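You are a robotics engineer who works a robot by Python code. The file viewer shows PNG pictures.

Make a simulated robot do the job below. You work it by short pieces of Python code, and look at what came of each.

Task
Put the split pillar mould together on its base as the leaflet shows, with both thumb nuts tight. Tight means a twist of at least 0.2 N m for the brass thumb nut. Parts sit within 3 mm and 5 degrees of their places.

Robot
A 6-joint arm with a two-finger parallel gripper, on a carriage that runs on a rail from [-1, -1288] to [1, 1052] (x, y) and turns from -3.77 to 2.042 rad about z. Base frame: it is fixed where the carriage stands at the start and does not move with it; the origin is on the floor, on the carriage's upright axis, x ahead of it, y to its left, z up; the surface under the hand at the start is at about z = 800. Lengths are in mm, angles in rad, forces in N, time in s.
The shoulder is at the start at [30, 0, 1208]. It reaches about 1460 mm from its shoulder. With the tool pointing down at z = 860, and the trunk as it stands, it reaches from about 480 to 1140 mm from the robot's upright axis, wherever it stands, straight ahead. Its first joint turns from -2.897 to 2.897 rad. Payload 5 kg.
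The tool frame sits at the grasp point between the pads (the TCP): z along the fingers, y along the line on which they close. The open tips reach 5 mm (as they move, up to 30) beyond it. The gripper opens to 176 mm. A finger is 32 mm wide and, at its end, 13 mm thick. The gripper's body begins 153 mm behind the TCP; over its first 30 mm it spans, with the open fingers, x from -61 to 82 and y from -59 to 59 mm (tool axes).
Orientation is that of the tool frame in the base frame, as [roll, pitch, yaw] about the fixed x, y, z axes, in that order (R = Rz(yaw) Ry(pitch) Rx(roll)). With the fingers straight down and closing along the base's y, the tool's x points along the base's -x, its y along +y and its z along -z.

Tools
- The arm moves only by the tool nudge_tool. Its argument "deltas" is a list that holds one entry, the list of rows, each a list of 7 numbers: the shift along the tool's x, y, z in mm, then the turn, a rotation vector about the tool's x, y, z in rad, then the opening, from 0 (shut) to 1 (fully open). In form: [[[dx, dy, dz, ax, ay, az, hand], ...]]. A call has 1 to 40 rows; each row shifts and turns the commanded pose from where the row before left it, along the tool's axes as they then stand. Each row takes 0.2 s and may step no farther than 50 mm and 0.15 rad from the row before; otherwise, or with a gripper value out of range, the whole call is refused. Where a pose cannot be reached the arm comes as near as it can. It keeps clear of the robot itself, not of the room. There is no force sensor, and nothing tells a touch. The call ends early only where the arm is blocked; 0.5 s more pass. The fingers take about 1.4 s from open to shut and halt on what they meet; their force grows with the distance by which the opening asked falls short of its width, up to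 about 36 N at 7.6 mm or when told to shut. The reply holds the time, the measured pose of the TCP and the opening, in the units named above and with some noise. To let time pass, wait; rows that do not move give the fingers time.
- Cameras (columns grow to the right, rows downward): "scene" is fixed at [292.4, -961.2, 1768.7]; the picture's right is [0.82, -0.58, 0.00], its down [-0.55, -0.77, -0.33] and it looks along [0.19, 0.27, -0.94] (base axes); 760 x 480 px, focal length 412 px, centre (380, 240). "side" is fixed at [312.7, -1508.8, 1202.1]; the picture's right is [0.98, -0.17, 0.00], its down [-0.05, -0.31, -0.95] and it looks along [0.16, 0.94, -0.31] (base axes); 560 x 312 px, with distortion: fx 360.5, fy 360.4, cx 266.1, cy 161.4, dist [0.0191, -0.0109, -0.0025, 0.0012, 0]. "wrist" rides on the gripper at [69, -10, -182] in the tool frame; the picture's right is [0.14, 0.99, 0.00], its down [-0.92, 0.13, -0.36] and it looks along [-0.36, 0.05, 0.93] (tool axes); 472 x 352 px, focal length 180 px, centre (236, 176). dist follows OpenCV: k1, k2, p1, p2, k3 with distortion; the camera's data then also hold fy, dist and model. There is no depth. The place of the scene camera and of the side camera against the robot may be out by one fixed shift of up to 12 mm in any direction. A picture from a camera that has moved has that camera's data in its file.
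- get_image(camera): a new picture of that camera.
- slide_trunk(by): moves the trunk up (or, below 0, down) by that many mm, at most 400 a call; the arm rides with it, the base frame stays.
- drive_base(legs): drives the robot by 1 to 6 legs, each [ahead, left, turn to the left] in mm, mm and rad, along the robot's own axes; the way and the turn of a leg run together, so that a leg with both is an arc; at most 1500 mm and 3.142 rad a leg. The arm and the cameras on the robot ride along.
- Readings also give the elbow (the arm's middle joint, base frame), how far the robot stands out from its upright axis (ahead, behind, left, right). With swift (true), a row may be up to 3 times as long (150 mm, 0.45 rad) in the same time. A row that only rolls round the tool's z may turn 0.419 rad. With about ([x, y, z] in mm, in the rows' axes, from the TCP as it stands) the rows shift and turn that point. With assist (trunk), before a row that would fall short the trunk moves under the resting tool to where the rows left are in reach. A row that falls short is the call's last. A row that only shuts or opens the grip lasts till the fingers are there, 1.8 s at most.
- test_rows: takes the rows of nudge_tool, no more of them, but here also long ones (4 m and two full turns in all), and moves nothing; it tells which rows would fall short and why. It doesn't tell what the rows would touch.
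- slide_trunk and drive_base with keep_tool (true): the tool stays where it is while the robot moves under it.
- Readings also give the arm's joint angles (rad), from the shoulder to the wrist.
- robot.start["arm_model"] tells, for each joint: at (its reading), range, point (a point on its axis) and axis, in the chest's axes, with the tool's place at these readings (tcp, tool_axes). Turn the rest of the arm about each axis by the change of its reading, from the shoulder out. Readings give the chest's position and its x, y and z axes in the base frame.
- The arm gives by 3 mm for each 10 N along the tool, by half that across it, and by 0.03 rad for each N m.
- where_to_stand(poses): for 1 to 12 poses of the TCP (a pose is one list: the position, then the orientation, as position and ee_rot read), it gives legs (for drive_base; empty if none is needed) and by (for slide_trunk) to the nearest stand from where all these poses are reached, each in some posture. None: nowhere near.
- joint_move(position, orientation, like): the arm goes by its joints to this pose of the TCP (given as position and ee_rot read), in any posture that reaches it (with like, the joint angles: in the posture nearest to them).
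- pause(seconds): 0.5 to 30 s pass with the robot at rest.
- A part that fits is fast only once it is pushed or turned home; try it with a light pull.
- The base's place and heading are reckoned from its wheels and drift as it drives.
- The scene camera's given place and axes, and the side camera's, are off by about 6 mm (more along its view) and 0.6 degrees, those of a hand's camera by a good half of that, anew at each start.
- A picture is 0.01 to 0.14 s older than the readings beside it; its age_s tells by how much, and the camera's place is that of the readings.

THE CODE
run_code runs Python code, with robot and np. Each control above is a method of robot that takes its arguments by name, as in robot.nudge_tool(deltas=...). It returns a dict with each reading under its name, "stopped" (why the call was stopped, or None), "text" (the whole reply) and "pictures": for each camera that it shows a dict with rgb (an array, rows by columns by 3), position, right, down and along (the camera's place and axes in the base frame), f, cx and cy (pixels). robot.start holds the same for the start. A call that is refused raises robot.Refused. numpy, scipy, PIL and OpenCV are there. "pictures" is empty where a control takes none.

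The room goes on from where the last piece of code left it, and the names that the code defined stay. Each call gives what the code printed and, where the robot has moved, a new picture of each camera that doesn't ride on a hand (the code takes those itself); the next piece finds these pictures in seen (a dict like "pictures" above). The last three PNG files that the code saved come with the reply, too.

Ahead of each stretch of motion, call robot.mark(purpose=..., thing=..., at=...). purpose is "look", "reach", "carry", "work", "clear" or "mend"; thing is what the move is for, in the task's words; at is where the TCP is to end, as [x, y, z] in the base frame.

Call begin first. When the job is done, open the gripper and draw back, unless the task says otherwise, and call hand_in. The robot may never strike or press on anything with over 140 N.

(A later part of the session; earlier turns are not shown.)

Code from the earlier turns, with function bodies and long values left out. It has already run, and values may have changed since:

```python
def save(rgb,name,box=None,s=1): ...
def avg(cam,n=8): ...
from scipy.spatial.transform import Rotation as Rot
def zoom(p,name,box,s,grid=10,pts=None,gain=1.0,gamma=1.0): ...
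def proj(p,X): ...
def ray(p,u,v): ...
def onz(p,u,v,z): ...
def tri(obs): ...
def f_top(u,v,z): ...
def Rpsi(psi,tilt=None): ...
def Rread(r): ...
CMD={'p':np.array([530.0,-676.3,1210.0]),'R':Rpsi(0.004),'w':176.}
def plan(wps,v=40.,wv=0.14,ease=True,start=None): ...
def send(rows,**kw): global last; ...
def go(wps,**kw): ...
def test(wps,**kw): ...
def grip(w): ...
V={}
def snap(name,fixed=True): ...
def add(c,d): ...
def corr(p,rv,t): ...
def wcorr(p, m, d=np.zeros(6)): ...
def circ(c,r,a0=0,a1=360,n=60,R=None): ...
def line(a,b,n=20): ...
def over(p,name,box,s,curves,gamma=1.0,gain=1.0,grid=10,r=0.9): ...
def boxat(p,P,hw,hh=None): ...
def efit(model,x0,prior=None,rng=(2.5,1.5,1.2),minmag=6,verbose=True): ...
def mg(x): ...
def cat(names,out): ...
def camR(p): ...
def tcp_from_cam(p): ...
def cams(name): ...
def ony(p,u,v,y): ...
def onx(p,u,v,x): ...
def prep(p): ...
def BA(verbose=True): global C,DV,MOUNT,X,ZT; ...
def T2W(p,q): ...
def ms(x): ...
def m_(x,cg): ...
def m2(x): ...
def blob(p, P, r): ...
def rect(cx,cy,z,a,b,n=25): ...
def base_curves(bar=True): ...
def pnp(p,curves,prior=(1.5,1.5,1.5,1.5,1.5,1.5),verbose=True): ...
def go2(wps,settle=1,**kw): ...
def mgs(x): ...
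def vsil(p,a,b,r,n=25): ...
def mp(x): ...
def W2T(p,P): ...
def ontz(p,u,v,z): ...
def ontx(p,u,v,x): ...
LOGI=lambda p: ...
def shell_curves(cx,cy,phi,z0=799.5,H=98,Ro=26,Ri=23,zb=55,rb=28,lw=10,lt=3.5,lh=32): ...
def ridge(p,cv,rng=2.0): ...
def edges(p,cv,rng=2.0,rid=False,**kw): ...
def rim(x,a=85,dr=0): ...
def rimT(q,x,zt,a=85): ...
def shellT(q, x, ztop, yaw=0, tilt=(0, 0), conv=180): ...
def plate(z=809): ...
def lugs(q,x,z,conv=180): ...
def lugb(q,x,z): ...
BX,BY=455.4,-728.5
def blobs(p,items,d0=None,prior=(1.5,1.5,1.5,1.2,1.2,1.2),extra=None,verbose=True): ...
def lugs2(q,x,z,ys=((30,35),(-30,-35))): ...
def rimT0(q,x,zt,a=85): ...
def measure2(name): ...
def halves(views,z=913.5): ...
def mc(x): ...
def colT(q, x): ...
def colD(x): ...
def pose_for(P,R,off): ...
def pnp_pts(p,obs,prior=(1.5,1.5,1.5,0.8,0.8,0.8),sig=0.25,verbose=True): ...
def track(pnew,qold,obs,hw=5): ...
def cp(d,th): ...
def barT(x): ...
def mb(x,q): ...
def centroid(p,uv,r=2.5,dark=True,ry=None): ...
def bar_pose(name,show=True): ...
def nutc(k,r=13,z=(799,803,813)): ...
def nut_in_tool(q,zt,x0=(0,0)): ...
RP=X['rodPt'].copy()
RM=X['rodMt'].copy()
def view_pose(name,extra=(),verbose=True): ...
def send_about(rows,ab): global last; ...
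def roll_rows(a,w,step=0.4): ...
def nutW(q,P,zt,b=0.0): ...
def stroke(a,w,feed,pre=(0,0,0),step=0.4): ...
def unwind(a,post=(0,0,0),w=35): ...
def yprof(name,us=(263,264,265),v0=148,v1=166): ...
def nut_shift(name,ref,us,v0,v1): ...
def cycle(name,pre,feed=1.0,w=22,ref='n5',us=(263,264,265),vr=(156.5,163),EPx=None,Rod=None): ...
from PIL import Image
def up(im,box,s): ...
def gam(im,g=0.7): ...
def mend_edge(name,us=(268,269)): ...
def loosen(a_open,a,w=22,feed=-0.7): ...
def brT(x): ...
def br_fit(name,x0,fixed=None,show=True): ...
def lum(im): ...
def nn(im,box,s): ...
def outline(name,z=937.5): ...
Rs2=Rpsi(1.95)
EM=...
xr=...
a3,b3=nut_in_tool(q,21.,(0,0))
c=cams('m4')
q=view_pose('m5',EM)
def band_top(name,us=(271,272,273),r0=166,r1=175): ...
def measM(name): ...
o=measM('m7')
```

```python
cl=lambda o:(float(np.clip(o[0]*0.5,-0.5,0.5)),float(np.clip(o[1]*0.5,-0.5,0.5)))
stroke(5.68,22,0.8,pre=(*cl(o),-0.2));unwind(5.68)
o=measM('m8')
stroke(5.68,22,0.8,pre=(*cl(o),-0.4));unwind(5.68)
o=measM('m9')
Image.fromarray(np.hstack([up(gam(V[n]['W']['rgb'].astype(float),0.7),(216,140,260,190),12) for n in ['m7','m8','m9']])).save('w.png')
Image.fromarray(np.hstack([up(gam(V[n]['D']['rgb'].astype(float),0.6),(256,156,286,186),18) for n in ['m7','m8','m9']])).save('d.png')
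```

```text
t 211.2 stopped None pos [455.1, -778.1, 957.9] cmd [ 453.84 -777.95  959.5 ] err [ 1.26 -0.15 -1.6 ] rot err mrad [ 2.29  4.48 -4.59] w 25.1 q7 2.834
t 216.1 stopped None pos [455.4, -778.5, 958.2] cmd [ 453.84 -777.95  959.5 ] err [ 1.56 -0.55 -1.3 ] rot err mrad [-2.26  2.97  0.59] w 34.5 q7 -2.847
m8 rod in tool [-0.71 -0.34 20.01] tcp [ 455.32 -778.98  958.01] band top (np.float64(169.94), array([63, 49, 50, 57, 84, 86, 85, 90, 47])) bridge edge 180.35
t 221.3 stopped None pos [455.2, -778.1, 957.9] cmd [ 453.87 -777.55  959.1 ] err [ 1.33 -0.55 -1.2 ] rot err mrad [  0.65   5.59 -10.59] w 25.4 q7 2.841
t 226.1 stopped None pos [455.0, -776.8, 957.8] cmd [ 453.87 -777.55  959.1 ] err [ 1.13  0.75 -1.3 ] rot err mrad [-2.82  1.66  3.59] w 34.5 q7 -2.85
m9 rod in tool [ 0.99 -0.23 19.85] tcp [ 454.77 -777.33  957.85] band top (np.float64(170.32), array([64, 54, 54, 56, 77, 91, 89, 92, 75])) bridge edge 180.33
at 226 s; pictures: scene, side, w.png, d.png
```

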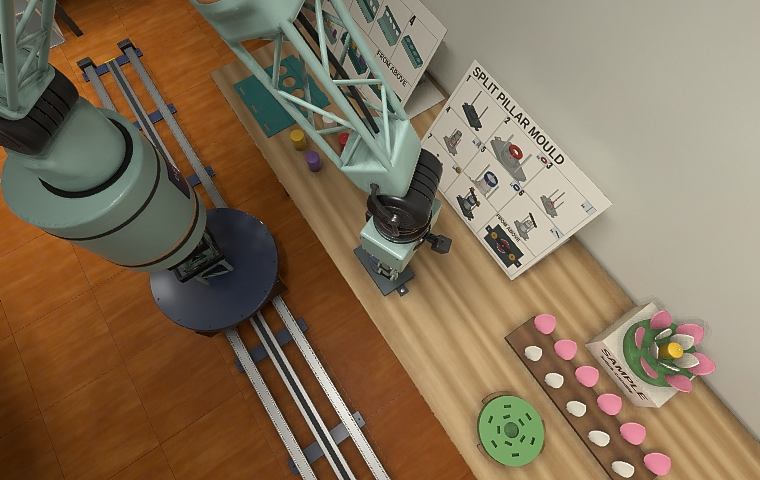

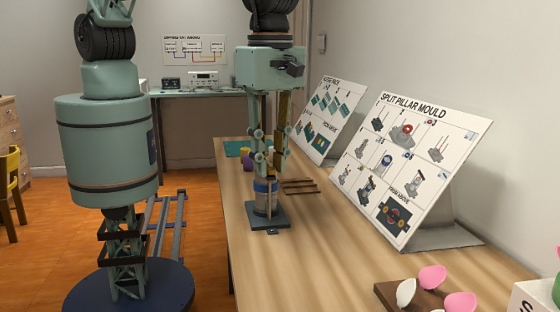

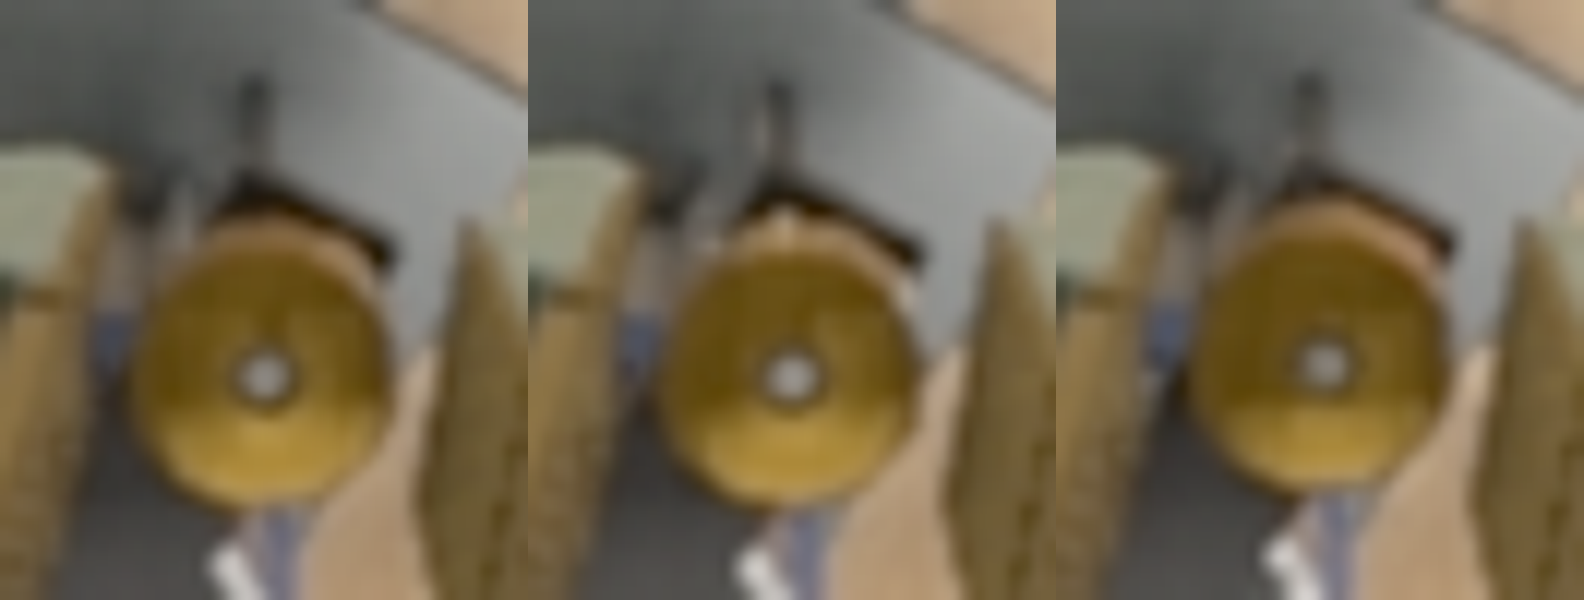

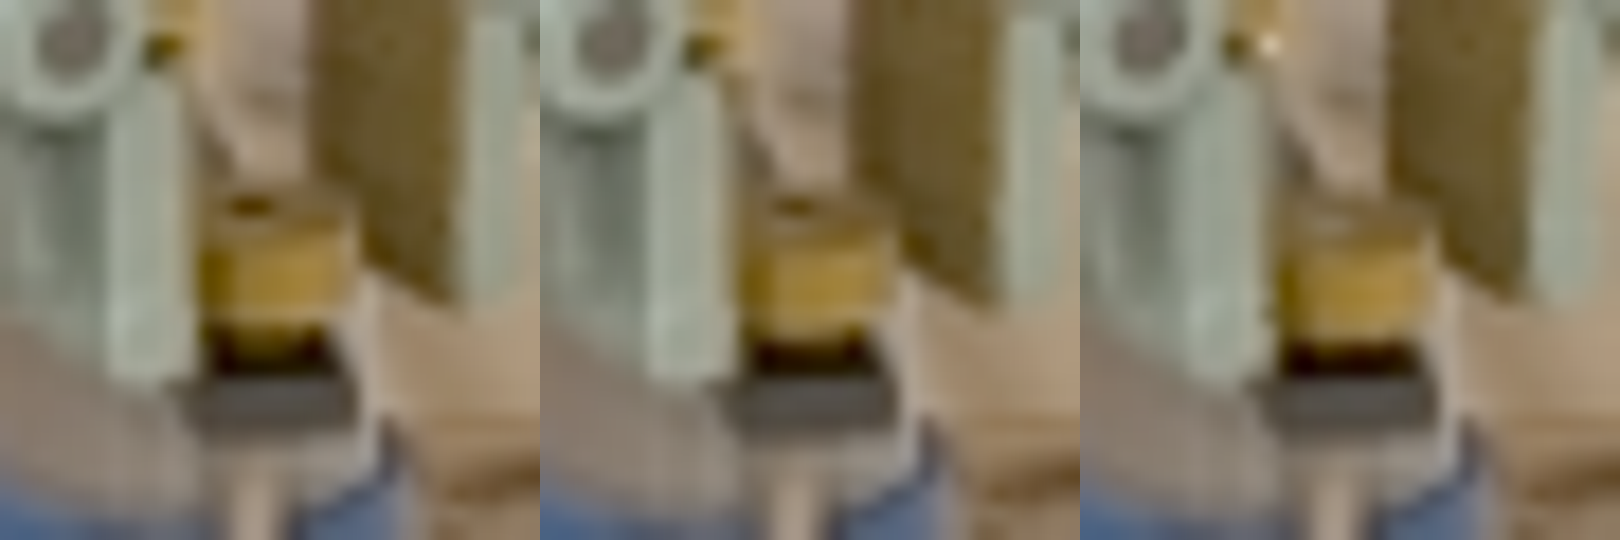

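```python
h=21/176
rows=[[*cl(o),-0.3,0,0,0,29/176],[0,0,0,0,0,0,h],[0,0,0.3,0,0,0.14,h]]+[[0,0,0,0,0,0.38,h]]*7+[[0,0,0.3,0,0,0.25,h]]+[[0,0,0,0,0,0.16,h]]*8+[[0,0,0,0,0,0.07,h],[0,0,0,0,0,0,h]]
print(sum(r_[5] for r_ in rows))
send([[float(x) for x in r_] for r_ in rows])
snap('m10');V['m10']['D']=avg('side',12)
def yawerr(n=8):
    e=[];w=[]
    for i in range(n):
        r=robot.get_image(camera='wrist')
        try: e.append(Rot.from_matrix(Rread(r)@CMD['R'].T).as_rotvec()*1000);w.append(r['width'])
        except Exception as ex: return str(ex)
    return np.mean(e,0),np.std(e,0),np.mean(w)
print(yawerr(4),mend_edge('m10'))
Image.fromarray(np.hstack([up(gam(V[n]['W']['rgb'].astype(float),0.7),(216,140,260,190),16) for n in ['m9','m10']])).save('w.png')
Image.fromarray(np.hstack([up(gam(V[n]['D']['rgb'].astype(float),0.6),(252,150,288,186),20) for n in ['m9','m10']])).save('d.png')
```

```text
4.4
t 231.4 stopped None pos [453.6, -778.9, 957.1] cmd [ 454.16 -777.97  958.8 ] err [-0.56 -0.93 -1.7 ] rot err mrad [  2.78   2.28 -11.59] w 25.2 q7 1.555
'ee_rot' 180.4792899408284
at 231 s; pictures: scene, side, w.png, d.png
```

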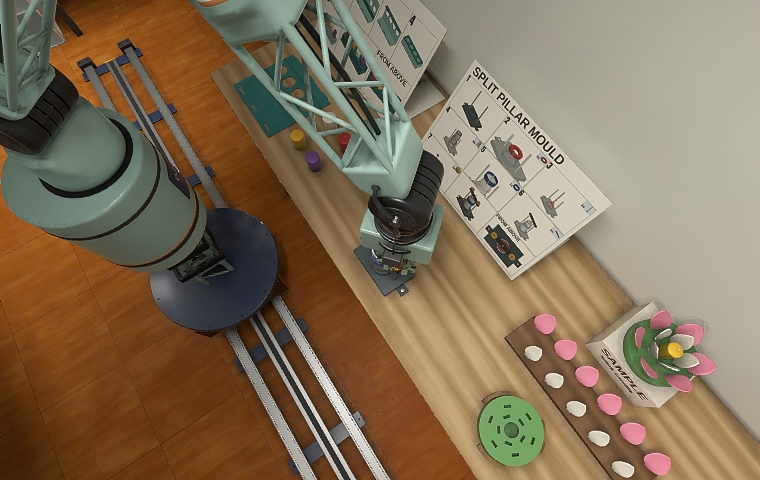

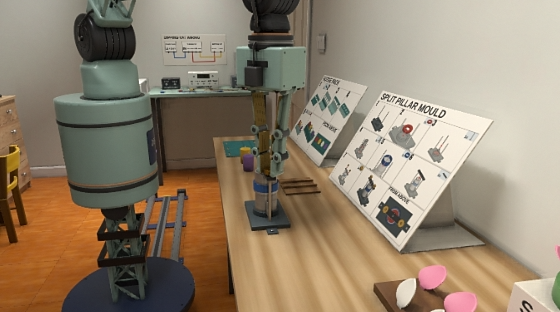

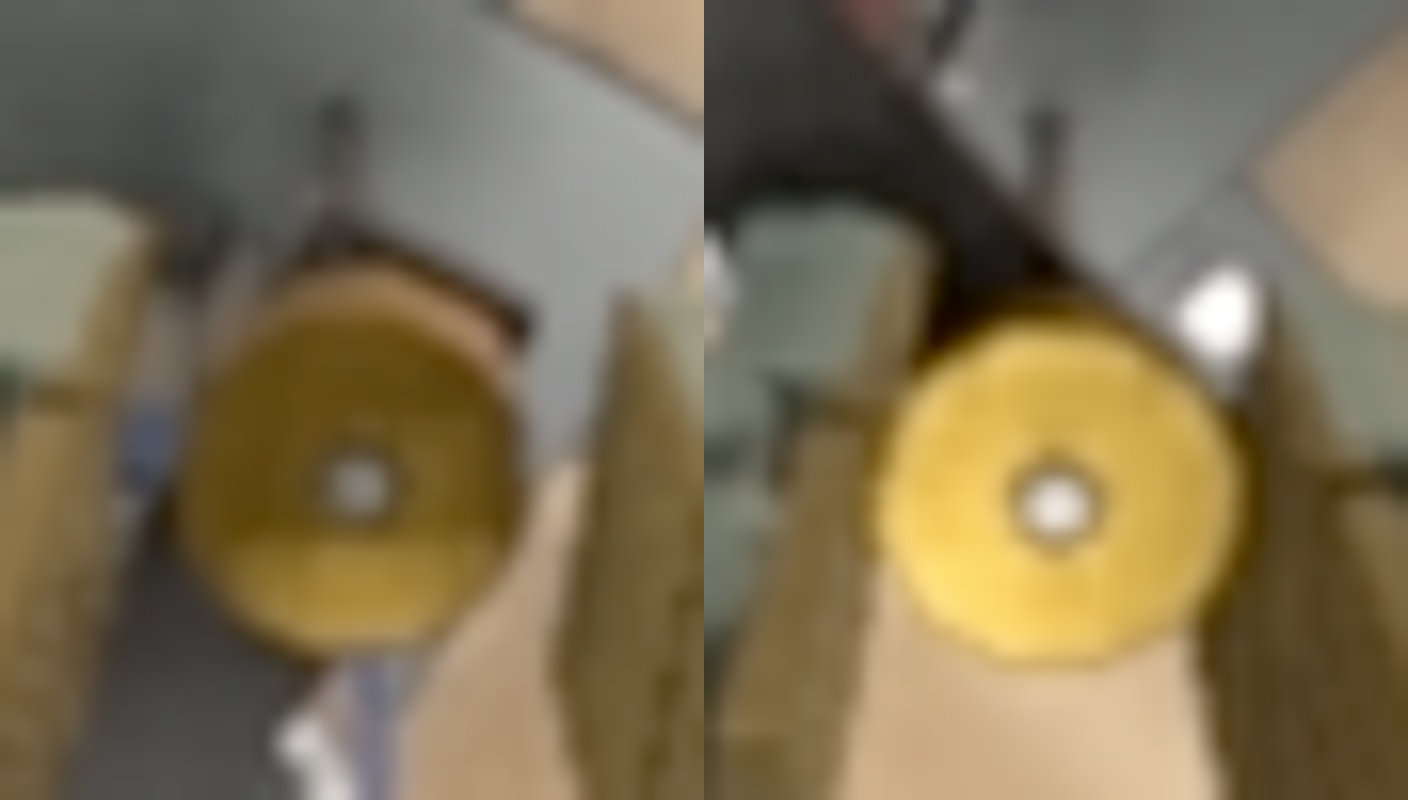

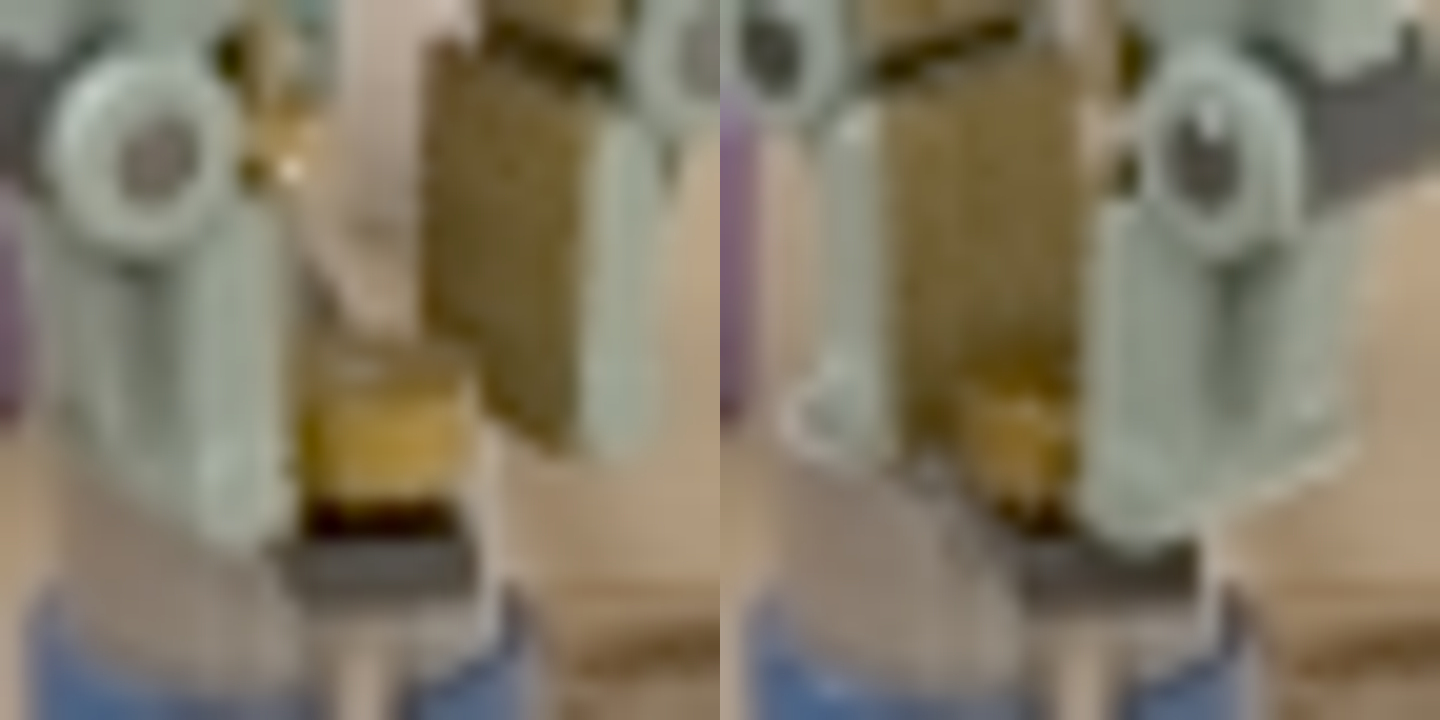

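```python
rows=[[0,0,0.1,0,0,0.08,h]]+[[0,0,0,0,0,0.14,h]]*8+[[0,0,0,0,0,0.06,h],[0,0,0,0,0,0,h]]
send([[float(x) for x in r_] for r_ in rows])
snap('m11');V['m11']['D']=avg('side',12)
print(mend_edge('m11'))
Image.fromarray(np.hstack([up(gam(V[n]['W']['rgb'].astype(float),0.7),(216,140,260,190),16) for n in ['m10','m11']])).save('w.png')
Image.fromarray(np.hstack([up(gam(V[n]['D']['rgb'].astype(float),0.6),(252,150,288,186),20) for n in ['m10','m11']])).save('d.png')
```

```text
t 233.8 stopped None pos [453.7, -779.1, 956.9] cmd [ 454.16 -777.97  958.7 ] err [-0.46 -1.13 -1.8 ] rot err mrad [-3.57  1.09 -1.59] w 26.8 q7 2.813
180.51977401129943
at 234 s; pictures: scene, side, w.png, d.png
```

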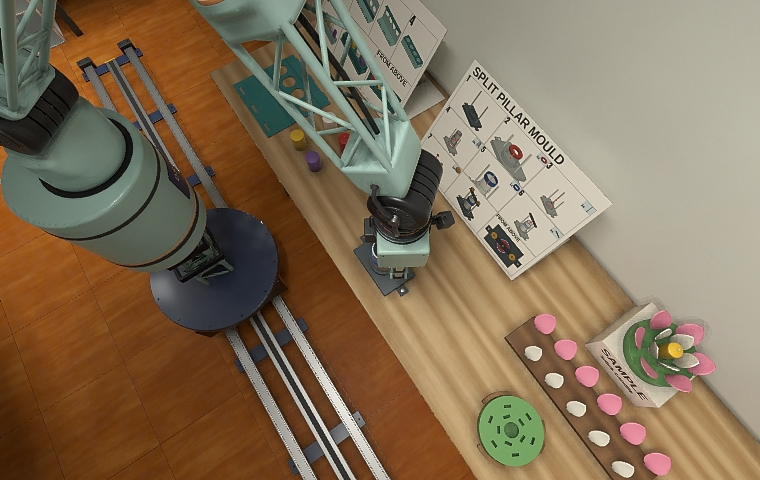

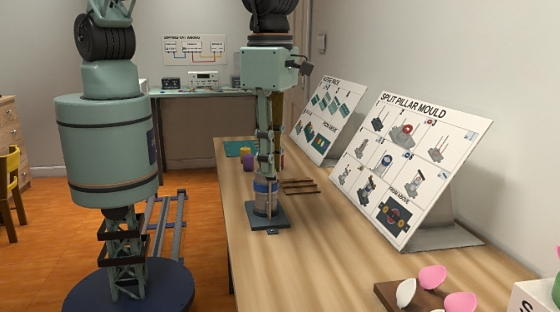

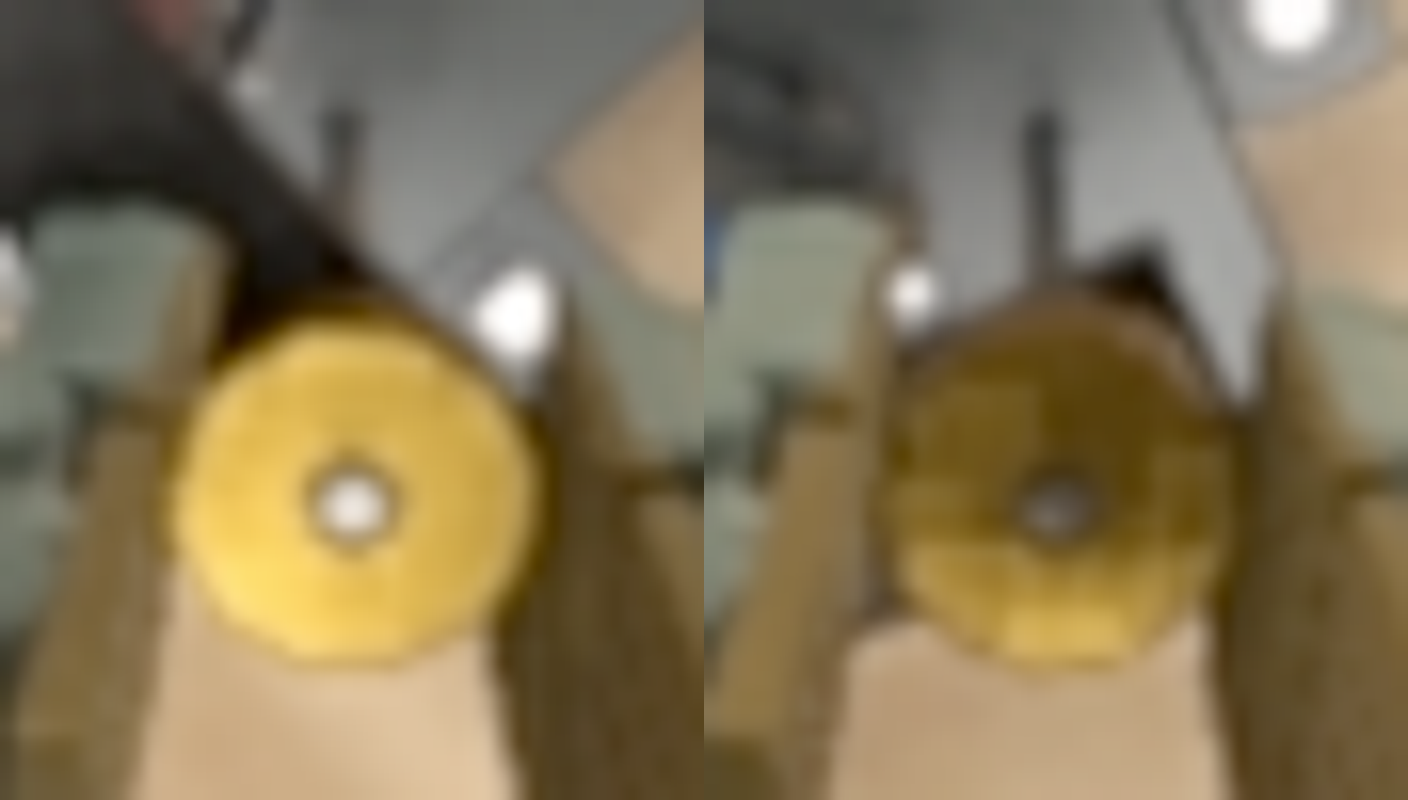

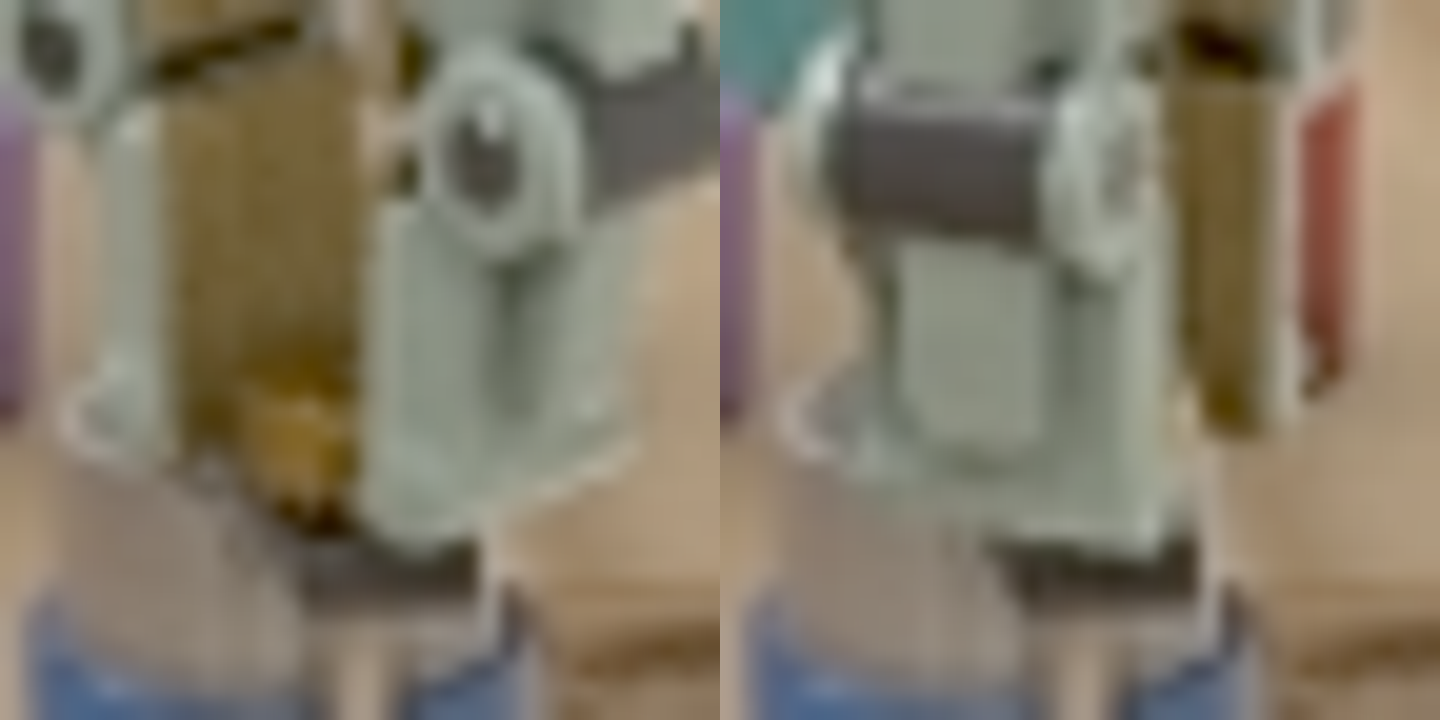

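```python
robot.mark(purpose="reach",thing="first brass thumb nut",at=[455.4,-678.6,957.5])
send([[0,0,0,0,0,0,36/176]])
# path: up, across, down; roll spread over it
A_=np.array([453.7,-678.0,958.8]);B_=CMD['p'].copy()
P=[B_+[0,0,4],B_+[0,0,14],B_+[0,1,24],B_+[0,7,30],B_+[0,22,32],B_+[0,42,32],A_+[0,-38,32],A_+[0,-19,32],A_+[0,-6,30],A_+[0,-1,24],A_+[0,0,17],A_+[0,0,10],A_+[0,0,4],A_,A_]
wg=np.array([0.5]+[1]*11+[0.7,0.3,0]);tot=-4.9
rows=[];p_=B_.copy();R_=CMD['R'].copy()
for Pn,a_ in zip(P,wg/wg.sum()*tot):
    rows.append([*(R_.T@(Pn-p_)),0,0,a_,36/176]);p_=Pn;R_=R_@Rot.from_rotvec([0,0,a_]).as_matrix()
rows=[[float(x) for x in r_] for r_ in rows]
print(np.round(rows,2))
print(robot.test_rows(deltas=[rows])['text'][:400])
```

```text
t 234.7 stopped None pos [455.6, -778.2, 959.0] cmd [ 454.16 -777.97  958.7 ] err [ 1.44 -0.23  0.3 ] rot err mrad [-3.32  3.32 -5.59] w 36.1 q7 2.819
[[ -0.    -0.    -4.     0.     0.    -0.2    0.2 ]
 [ -0.    -0.   -10.     0.     0.    -0.39   0.2 ]
 [  0.02  -1.   -10.     0.     0.    -0.39   0.2 ]
 [  2.4   -5.5   -6.     0.     0.    -0.39   0.2 ]
 [ 10.8  -10.41  -2.     0.     0.    -0.39   0.2 ]
 [ 18.61  -7.33  -0.     0.     0.    -0.39   0.2 ]
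 [ 19.98  -0.12  -0.1    0.     0.    -0.39   0.2 ]
 [ 17.43   7.55  -0.     0.     0.    -0.39   0.2 ]
 [  9.05   9.33   2.     0.     0.    -0.39   0.2 ]
 [  1.85   4.65   6.     0.     0.    -0.39   0.2 ]
 [ -0.01   1.     7.     0.     0.    -0.39   0.2 ]
 [  0.    -0.     7.     0.     0.    -0.39   0.2 ]
 [  0.    -0.     6.     0.     0.    -0.27   0.2 ]
 [  0.    -0.     4.     0.     0.    -0.12   0.2 ]
 [  0.     0.     0.     0.     0.    -0.     0.2 ]]
every row is in reach
at 235 s; pictures: scene, side
```

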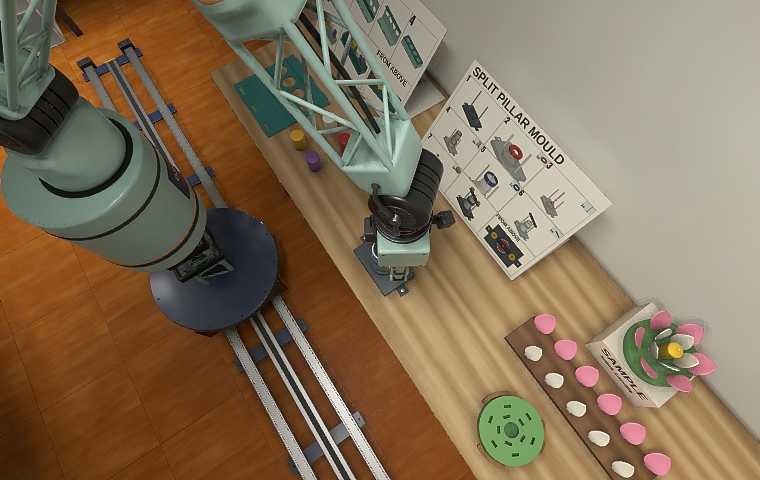

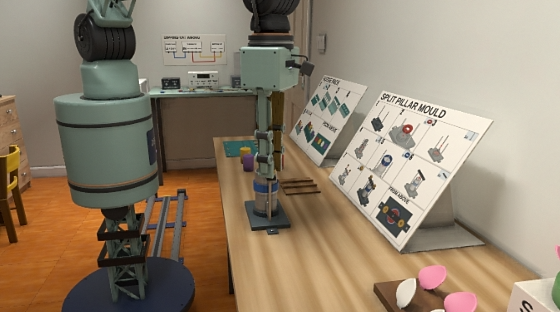

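```python
send(rows,swift=True)
snap('a1');V['a1']['D']=avg('side',16)
p=V['a1']['W'];prep(p);q=wcorr(p,MOUNT,p['d0'])
print('rod in tool',W2T(q,RP),'edge',mend_edge('a1'))
over(q,'w.png',(166,70,326,230),6,[np.vstack(plate(808.5)),circ([RP[0],RP[1],937],13,n=30),circ([RM[0],RM[1],937],13,n=30),circ([xr[0],xr[1],913.5],xr[2],n=40)],gamma=0.8)
Image.fromarray(np.hstack([up(gam(V[n]['D']['rgb'].astype(float),0.6),(250,148,286,186),20) for n in ['n9','a1']])).save('d.png')
for n in ['n9','a1']: print(np.round(V[n]['D']['rgb'][168:184,268:274].astype(float).mean((1,2))).astype(int))
```

```text
t 238.7 stopped None pos [454.9, -679.2, 958.5] cmd [ 453.7 -678.   958.8] err [ 1.2 -1.2 -0.3] rot err mrad [ 2.65  3.88 -5.41] w 36.1 q7 -1.986
rod in tool [[-0.54 -0.96 20.79]] edge 180.4527027027027
[ 69 113 107  98  81  79  69  54  57  46  36  34  57  87  84  83]
[71 62 80 86 71 75 71 21  7 38 38 35 52 82 82 81]
at 239 s; pictures: scene, side, w.png, d.png
```

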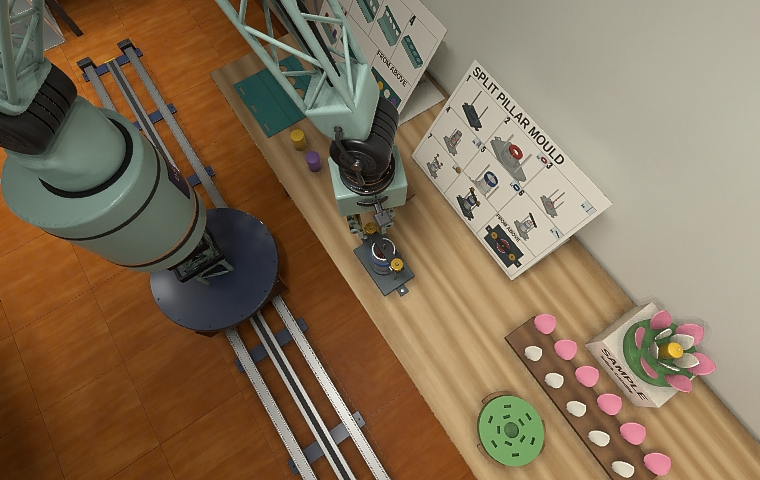

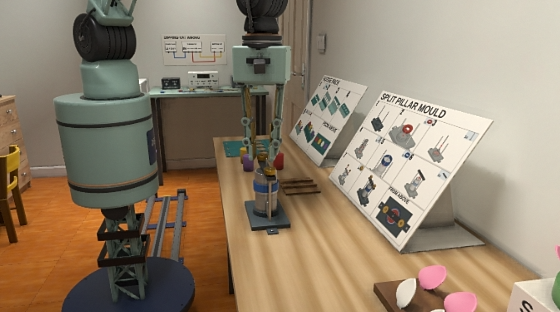

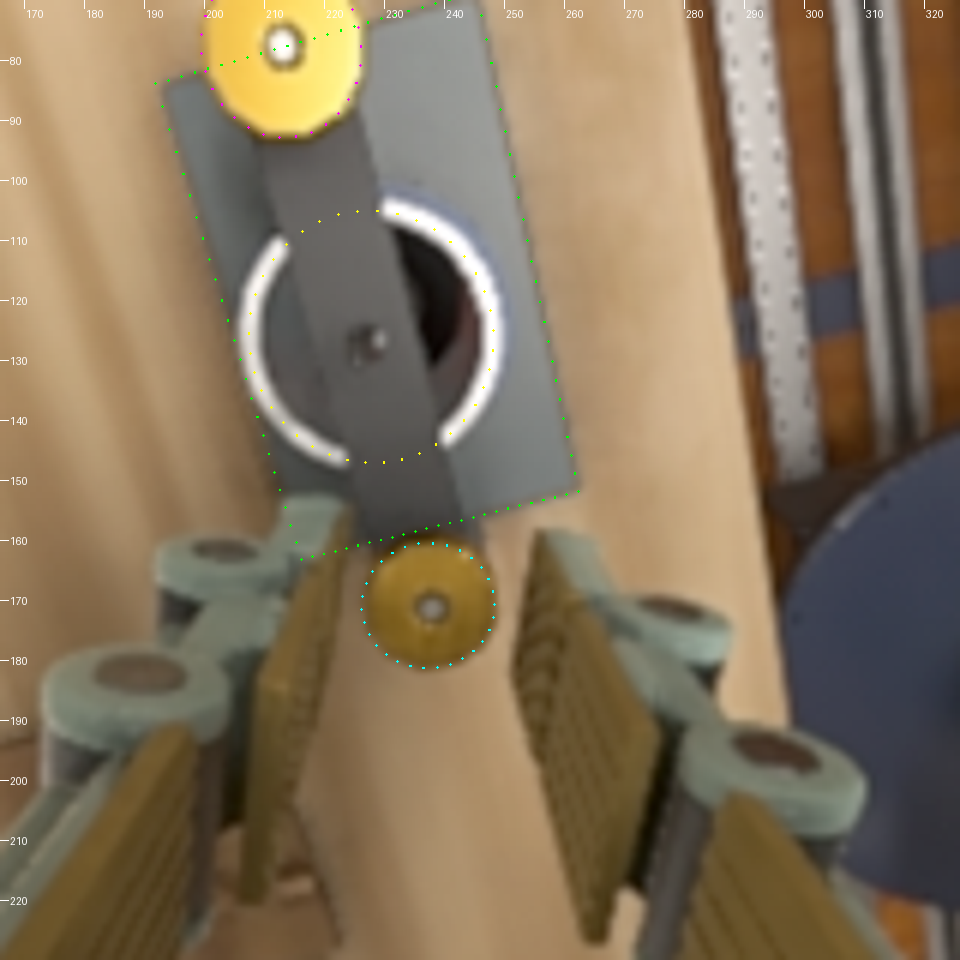

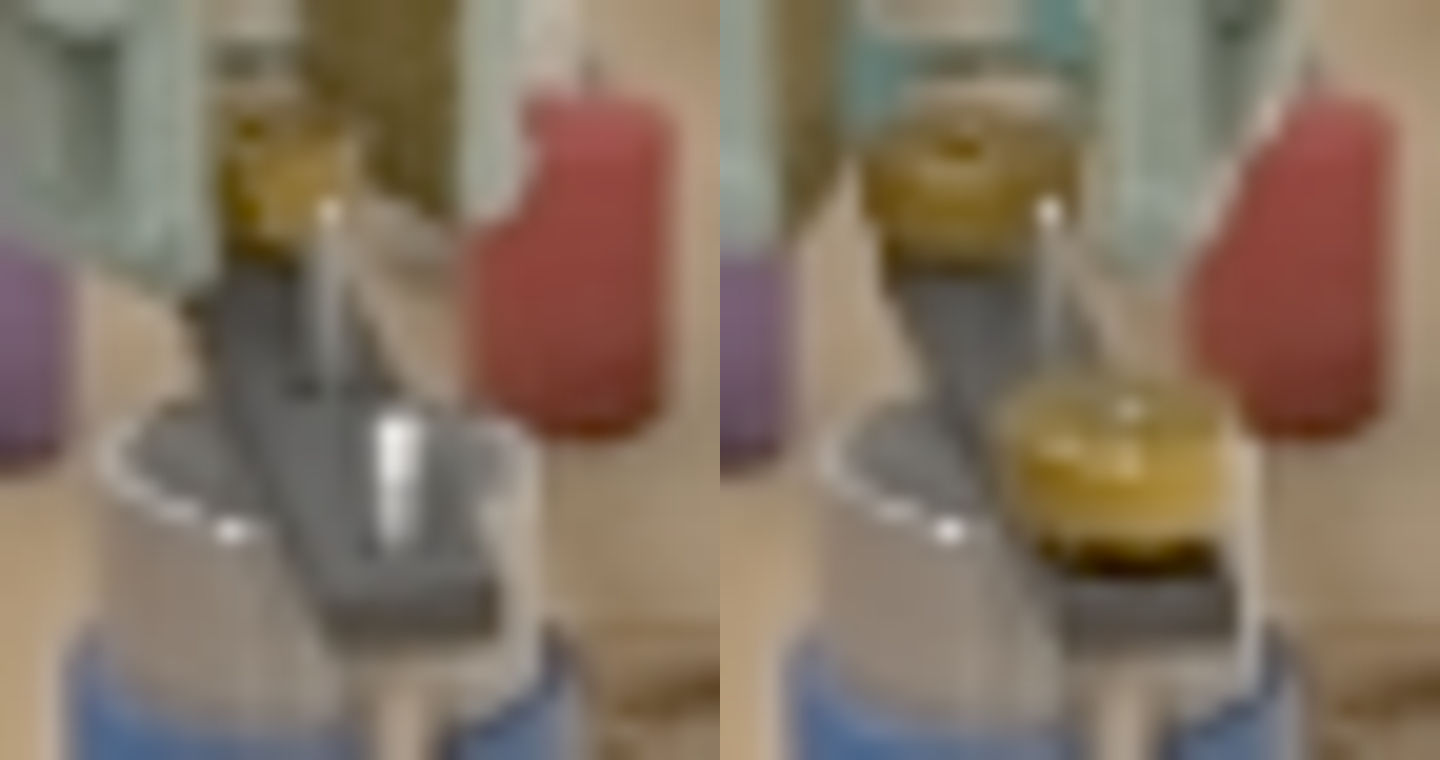

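```python
robot.mark(purpose="work",thing="first brass thumb nut",at=[455.4,-678.6,957.5])
h=21/176
send([[0,0,0.4,0,0,0,29/176],[0,0,0,0,0,0,h]])
snap('a2',fixed=False)
rows=[[0,0,0,0,0,0.06,h]]+[[0,0,0,0,0,0.12,h]]*5+[[0,0,0,0,0,0.06,h],[0,0,0,0,0,0,h]]
send([[float(x) for x in r_] for r_ in rows])
snap('a3');V['a3']['D']=avg('side',12)
print(mend_edge('a3'))
Image.fromarray(np.hstack([up(gam(V[n]['W']['rgb'].astype(float),0.7),(220,150,256,190),16) for n in ['a1','a2','a3']])).save('w.png')
```

```text
t 240.0 stopped None pos [455.1, -679.3, 958.2] cmd [ 453.7 -678.   958.4] err [ 1.4 -1.3 -0.2] rot err mrad [ 1.9   2.03 -5.41] w 26.1 q7 -1.986
t 241.8 stopped None pos [455.2, -679.2, 958.0] cmd [ 453.7 -678.   958.4] err [ 1.5 -1.2 -0.4] rot err mrad [-0.54  1.97 -0.41] w 25.2 q7 -1.267
180.32515337423314
at 242 s; pictures: scene, side, w.png
```

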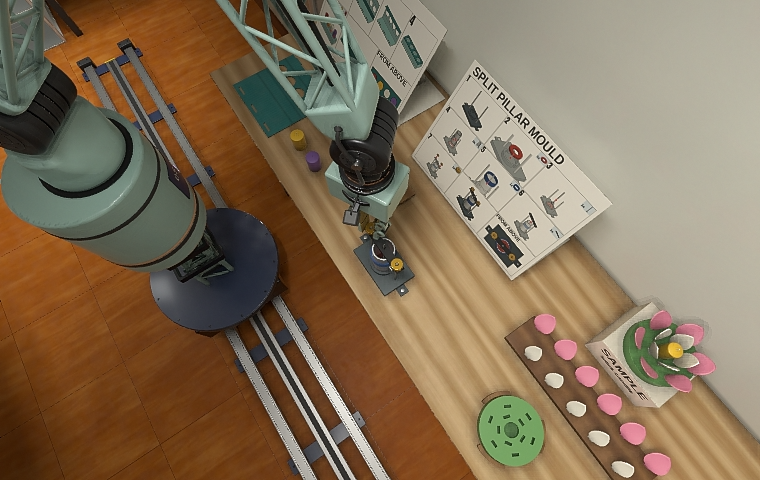

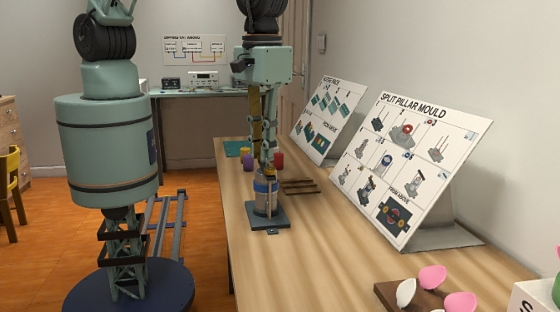

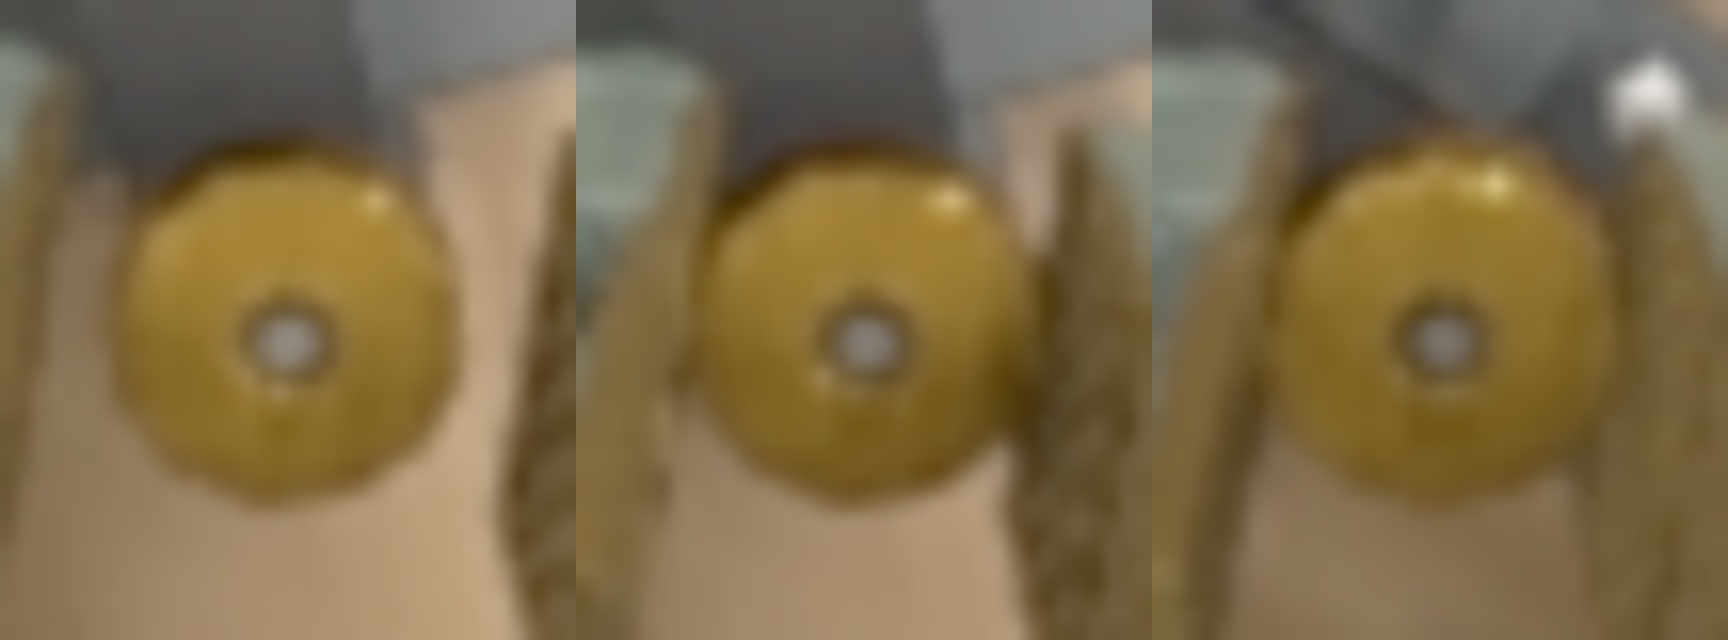

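```python
rows=[[0,0,0,0,0,0.0655,h]]+[[0,0,0,0,0,0.131,h]]*5+[[0,0,0,0,0,0.0655,h],[0,0,0,0,0,0,h]]
send([[float(x) for x in r_] for r_ in rows])
snap('a4');V['a4']['D']=avg('side',12)
print(mend_edge('a4'))
Image.fromarray(np.hstack([up(gam(V[n]['W']['rgb'].astype(float),0.7),(220,150,256,190),16) for n in ['a2','a3','a4']])).save('w.png')
Image.fromarray(np.hstack([up(gam(V[n]['D']['rgb'].astype(float),0.6),(250,148,286,186),15) for n in ['a1','a3','a4']])).save('d.png')
```

```text
t 243.4 stopped None pos [455.4, -678.3, 957.5] cmd [ 453.7 -678.   958.4] err [ 1.7 -0.3 -0.9] rot err mrad [-2.78 -0.14 -1.59] w 26.7 q7 -0.471
180.3452380952381
at 243 s; pictures: scene, side, w.png, d.png
```

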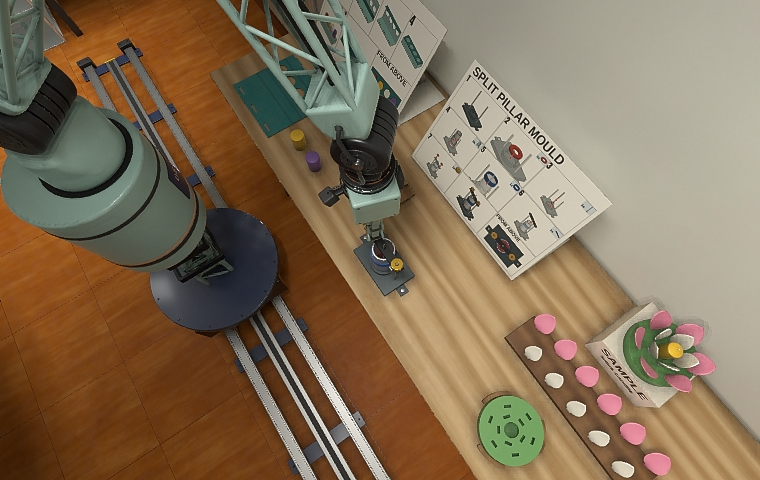

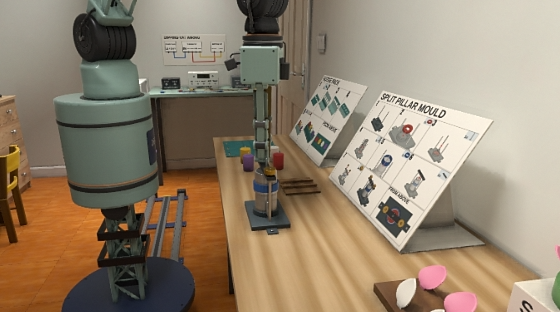

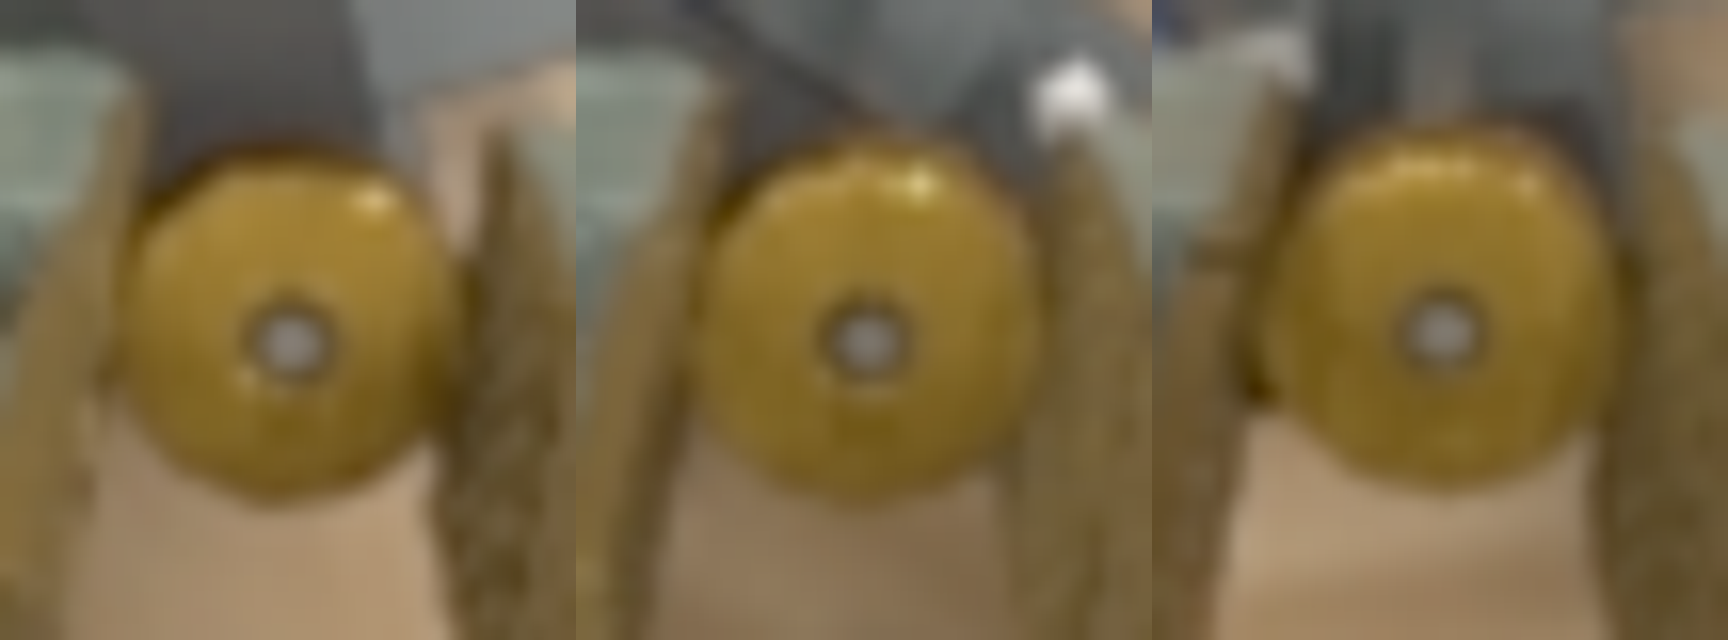

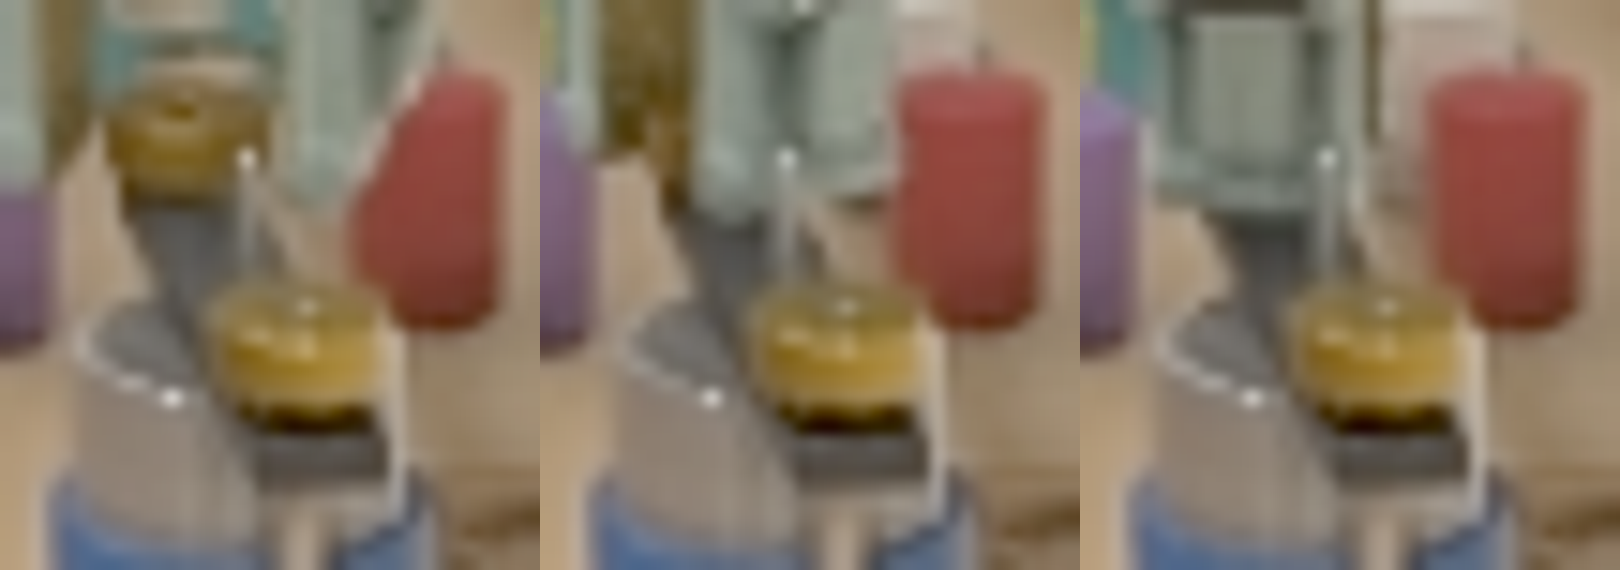

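```python
E_=np.array([440.,-650.,1075.])
robot.mark(purpose="clear",thing="first brass thumb nut",at=[float(a) for a in E_])
send([[0,0,0,0,0,0,38/176]])
wps=[([453.7,-678,982],CMD['R'],42,14),([452,-674,1015],CMD['R'],52,30),(E_,CMD['R'],70,35)]
go2(wps)
snap('f1');V['f1']['D']=avg('side',24);V['f1']['S']=avg('scene',16)
c=cams('f1');p=V['f1']['W'];prep(p);q=wcorr(p,MOUNT,p['d0'])
print('edge',mend_edge('f1'))
uv=proj(q,[BX,BY,880])[0].round().astype(int);print(uv)
Image.fromarray(up(gam(p['rgb'].astype(float),0.85),(int(uv[0])-55,int(uv[1])-45,int(uv[0])+55,int(uv[1])+45),10)).save('w.png')
Image.fromarray(np.hstack([up(gam(V[n]['D']['rgb'].astype(float),0.7),(240,145,296,240),11) for n in ['b6','f1']])).save('d.png')
Image.fromarray(np.hstack([up(gam(V[n]['S']['rgb'].astype(float),0.8),(345,212,425,302),10) for n in ['b6','f1']])).save('s.png')
```

```text
t 244.2 stopped None pos [455.8, -677.4, 958.8] cmd [ 453.7 -678.   958.4] err [2.1 0.6 0.4] rot err mrad [-2.78 -0.14 -3.59] w 38.1 q7 -0.469
t 246.0 stopped None pos [443.5, -649.8, 1074.5] cmd [ 440. -650. 1075.] err [ 3.5  0.2 -0.5] rot err mrad [-2.46  0.81 -6.59] w 69.4 q7 -0.459
edge 180.33734939759037
[202 155]
at 246 s; pictures: scene, side, w.png, d.png, s.png
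```

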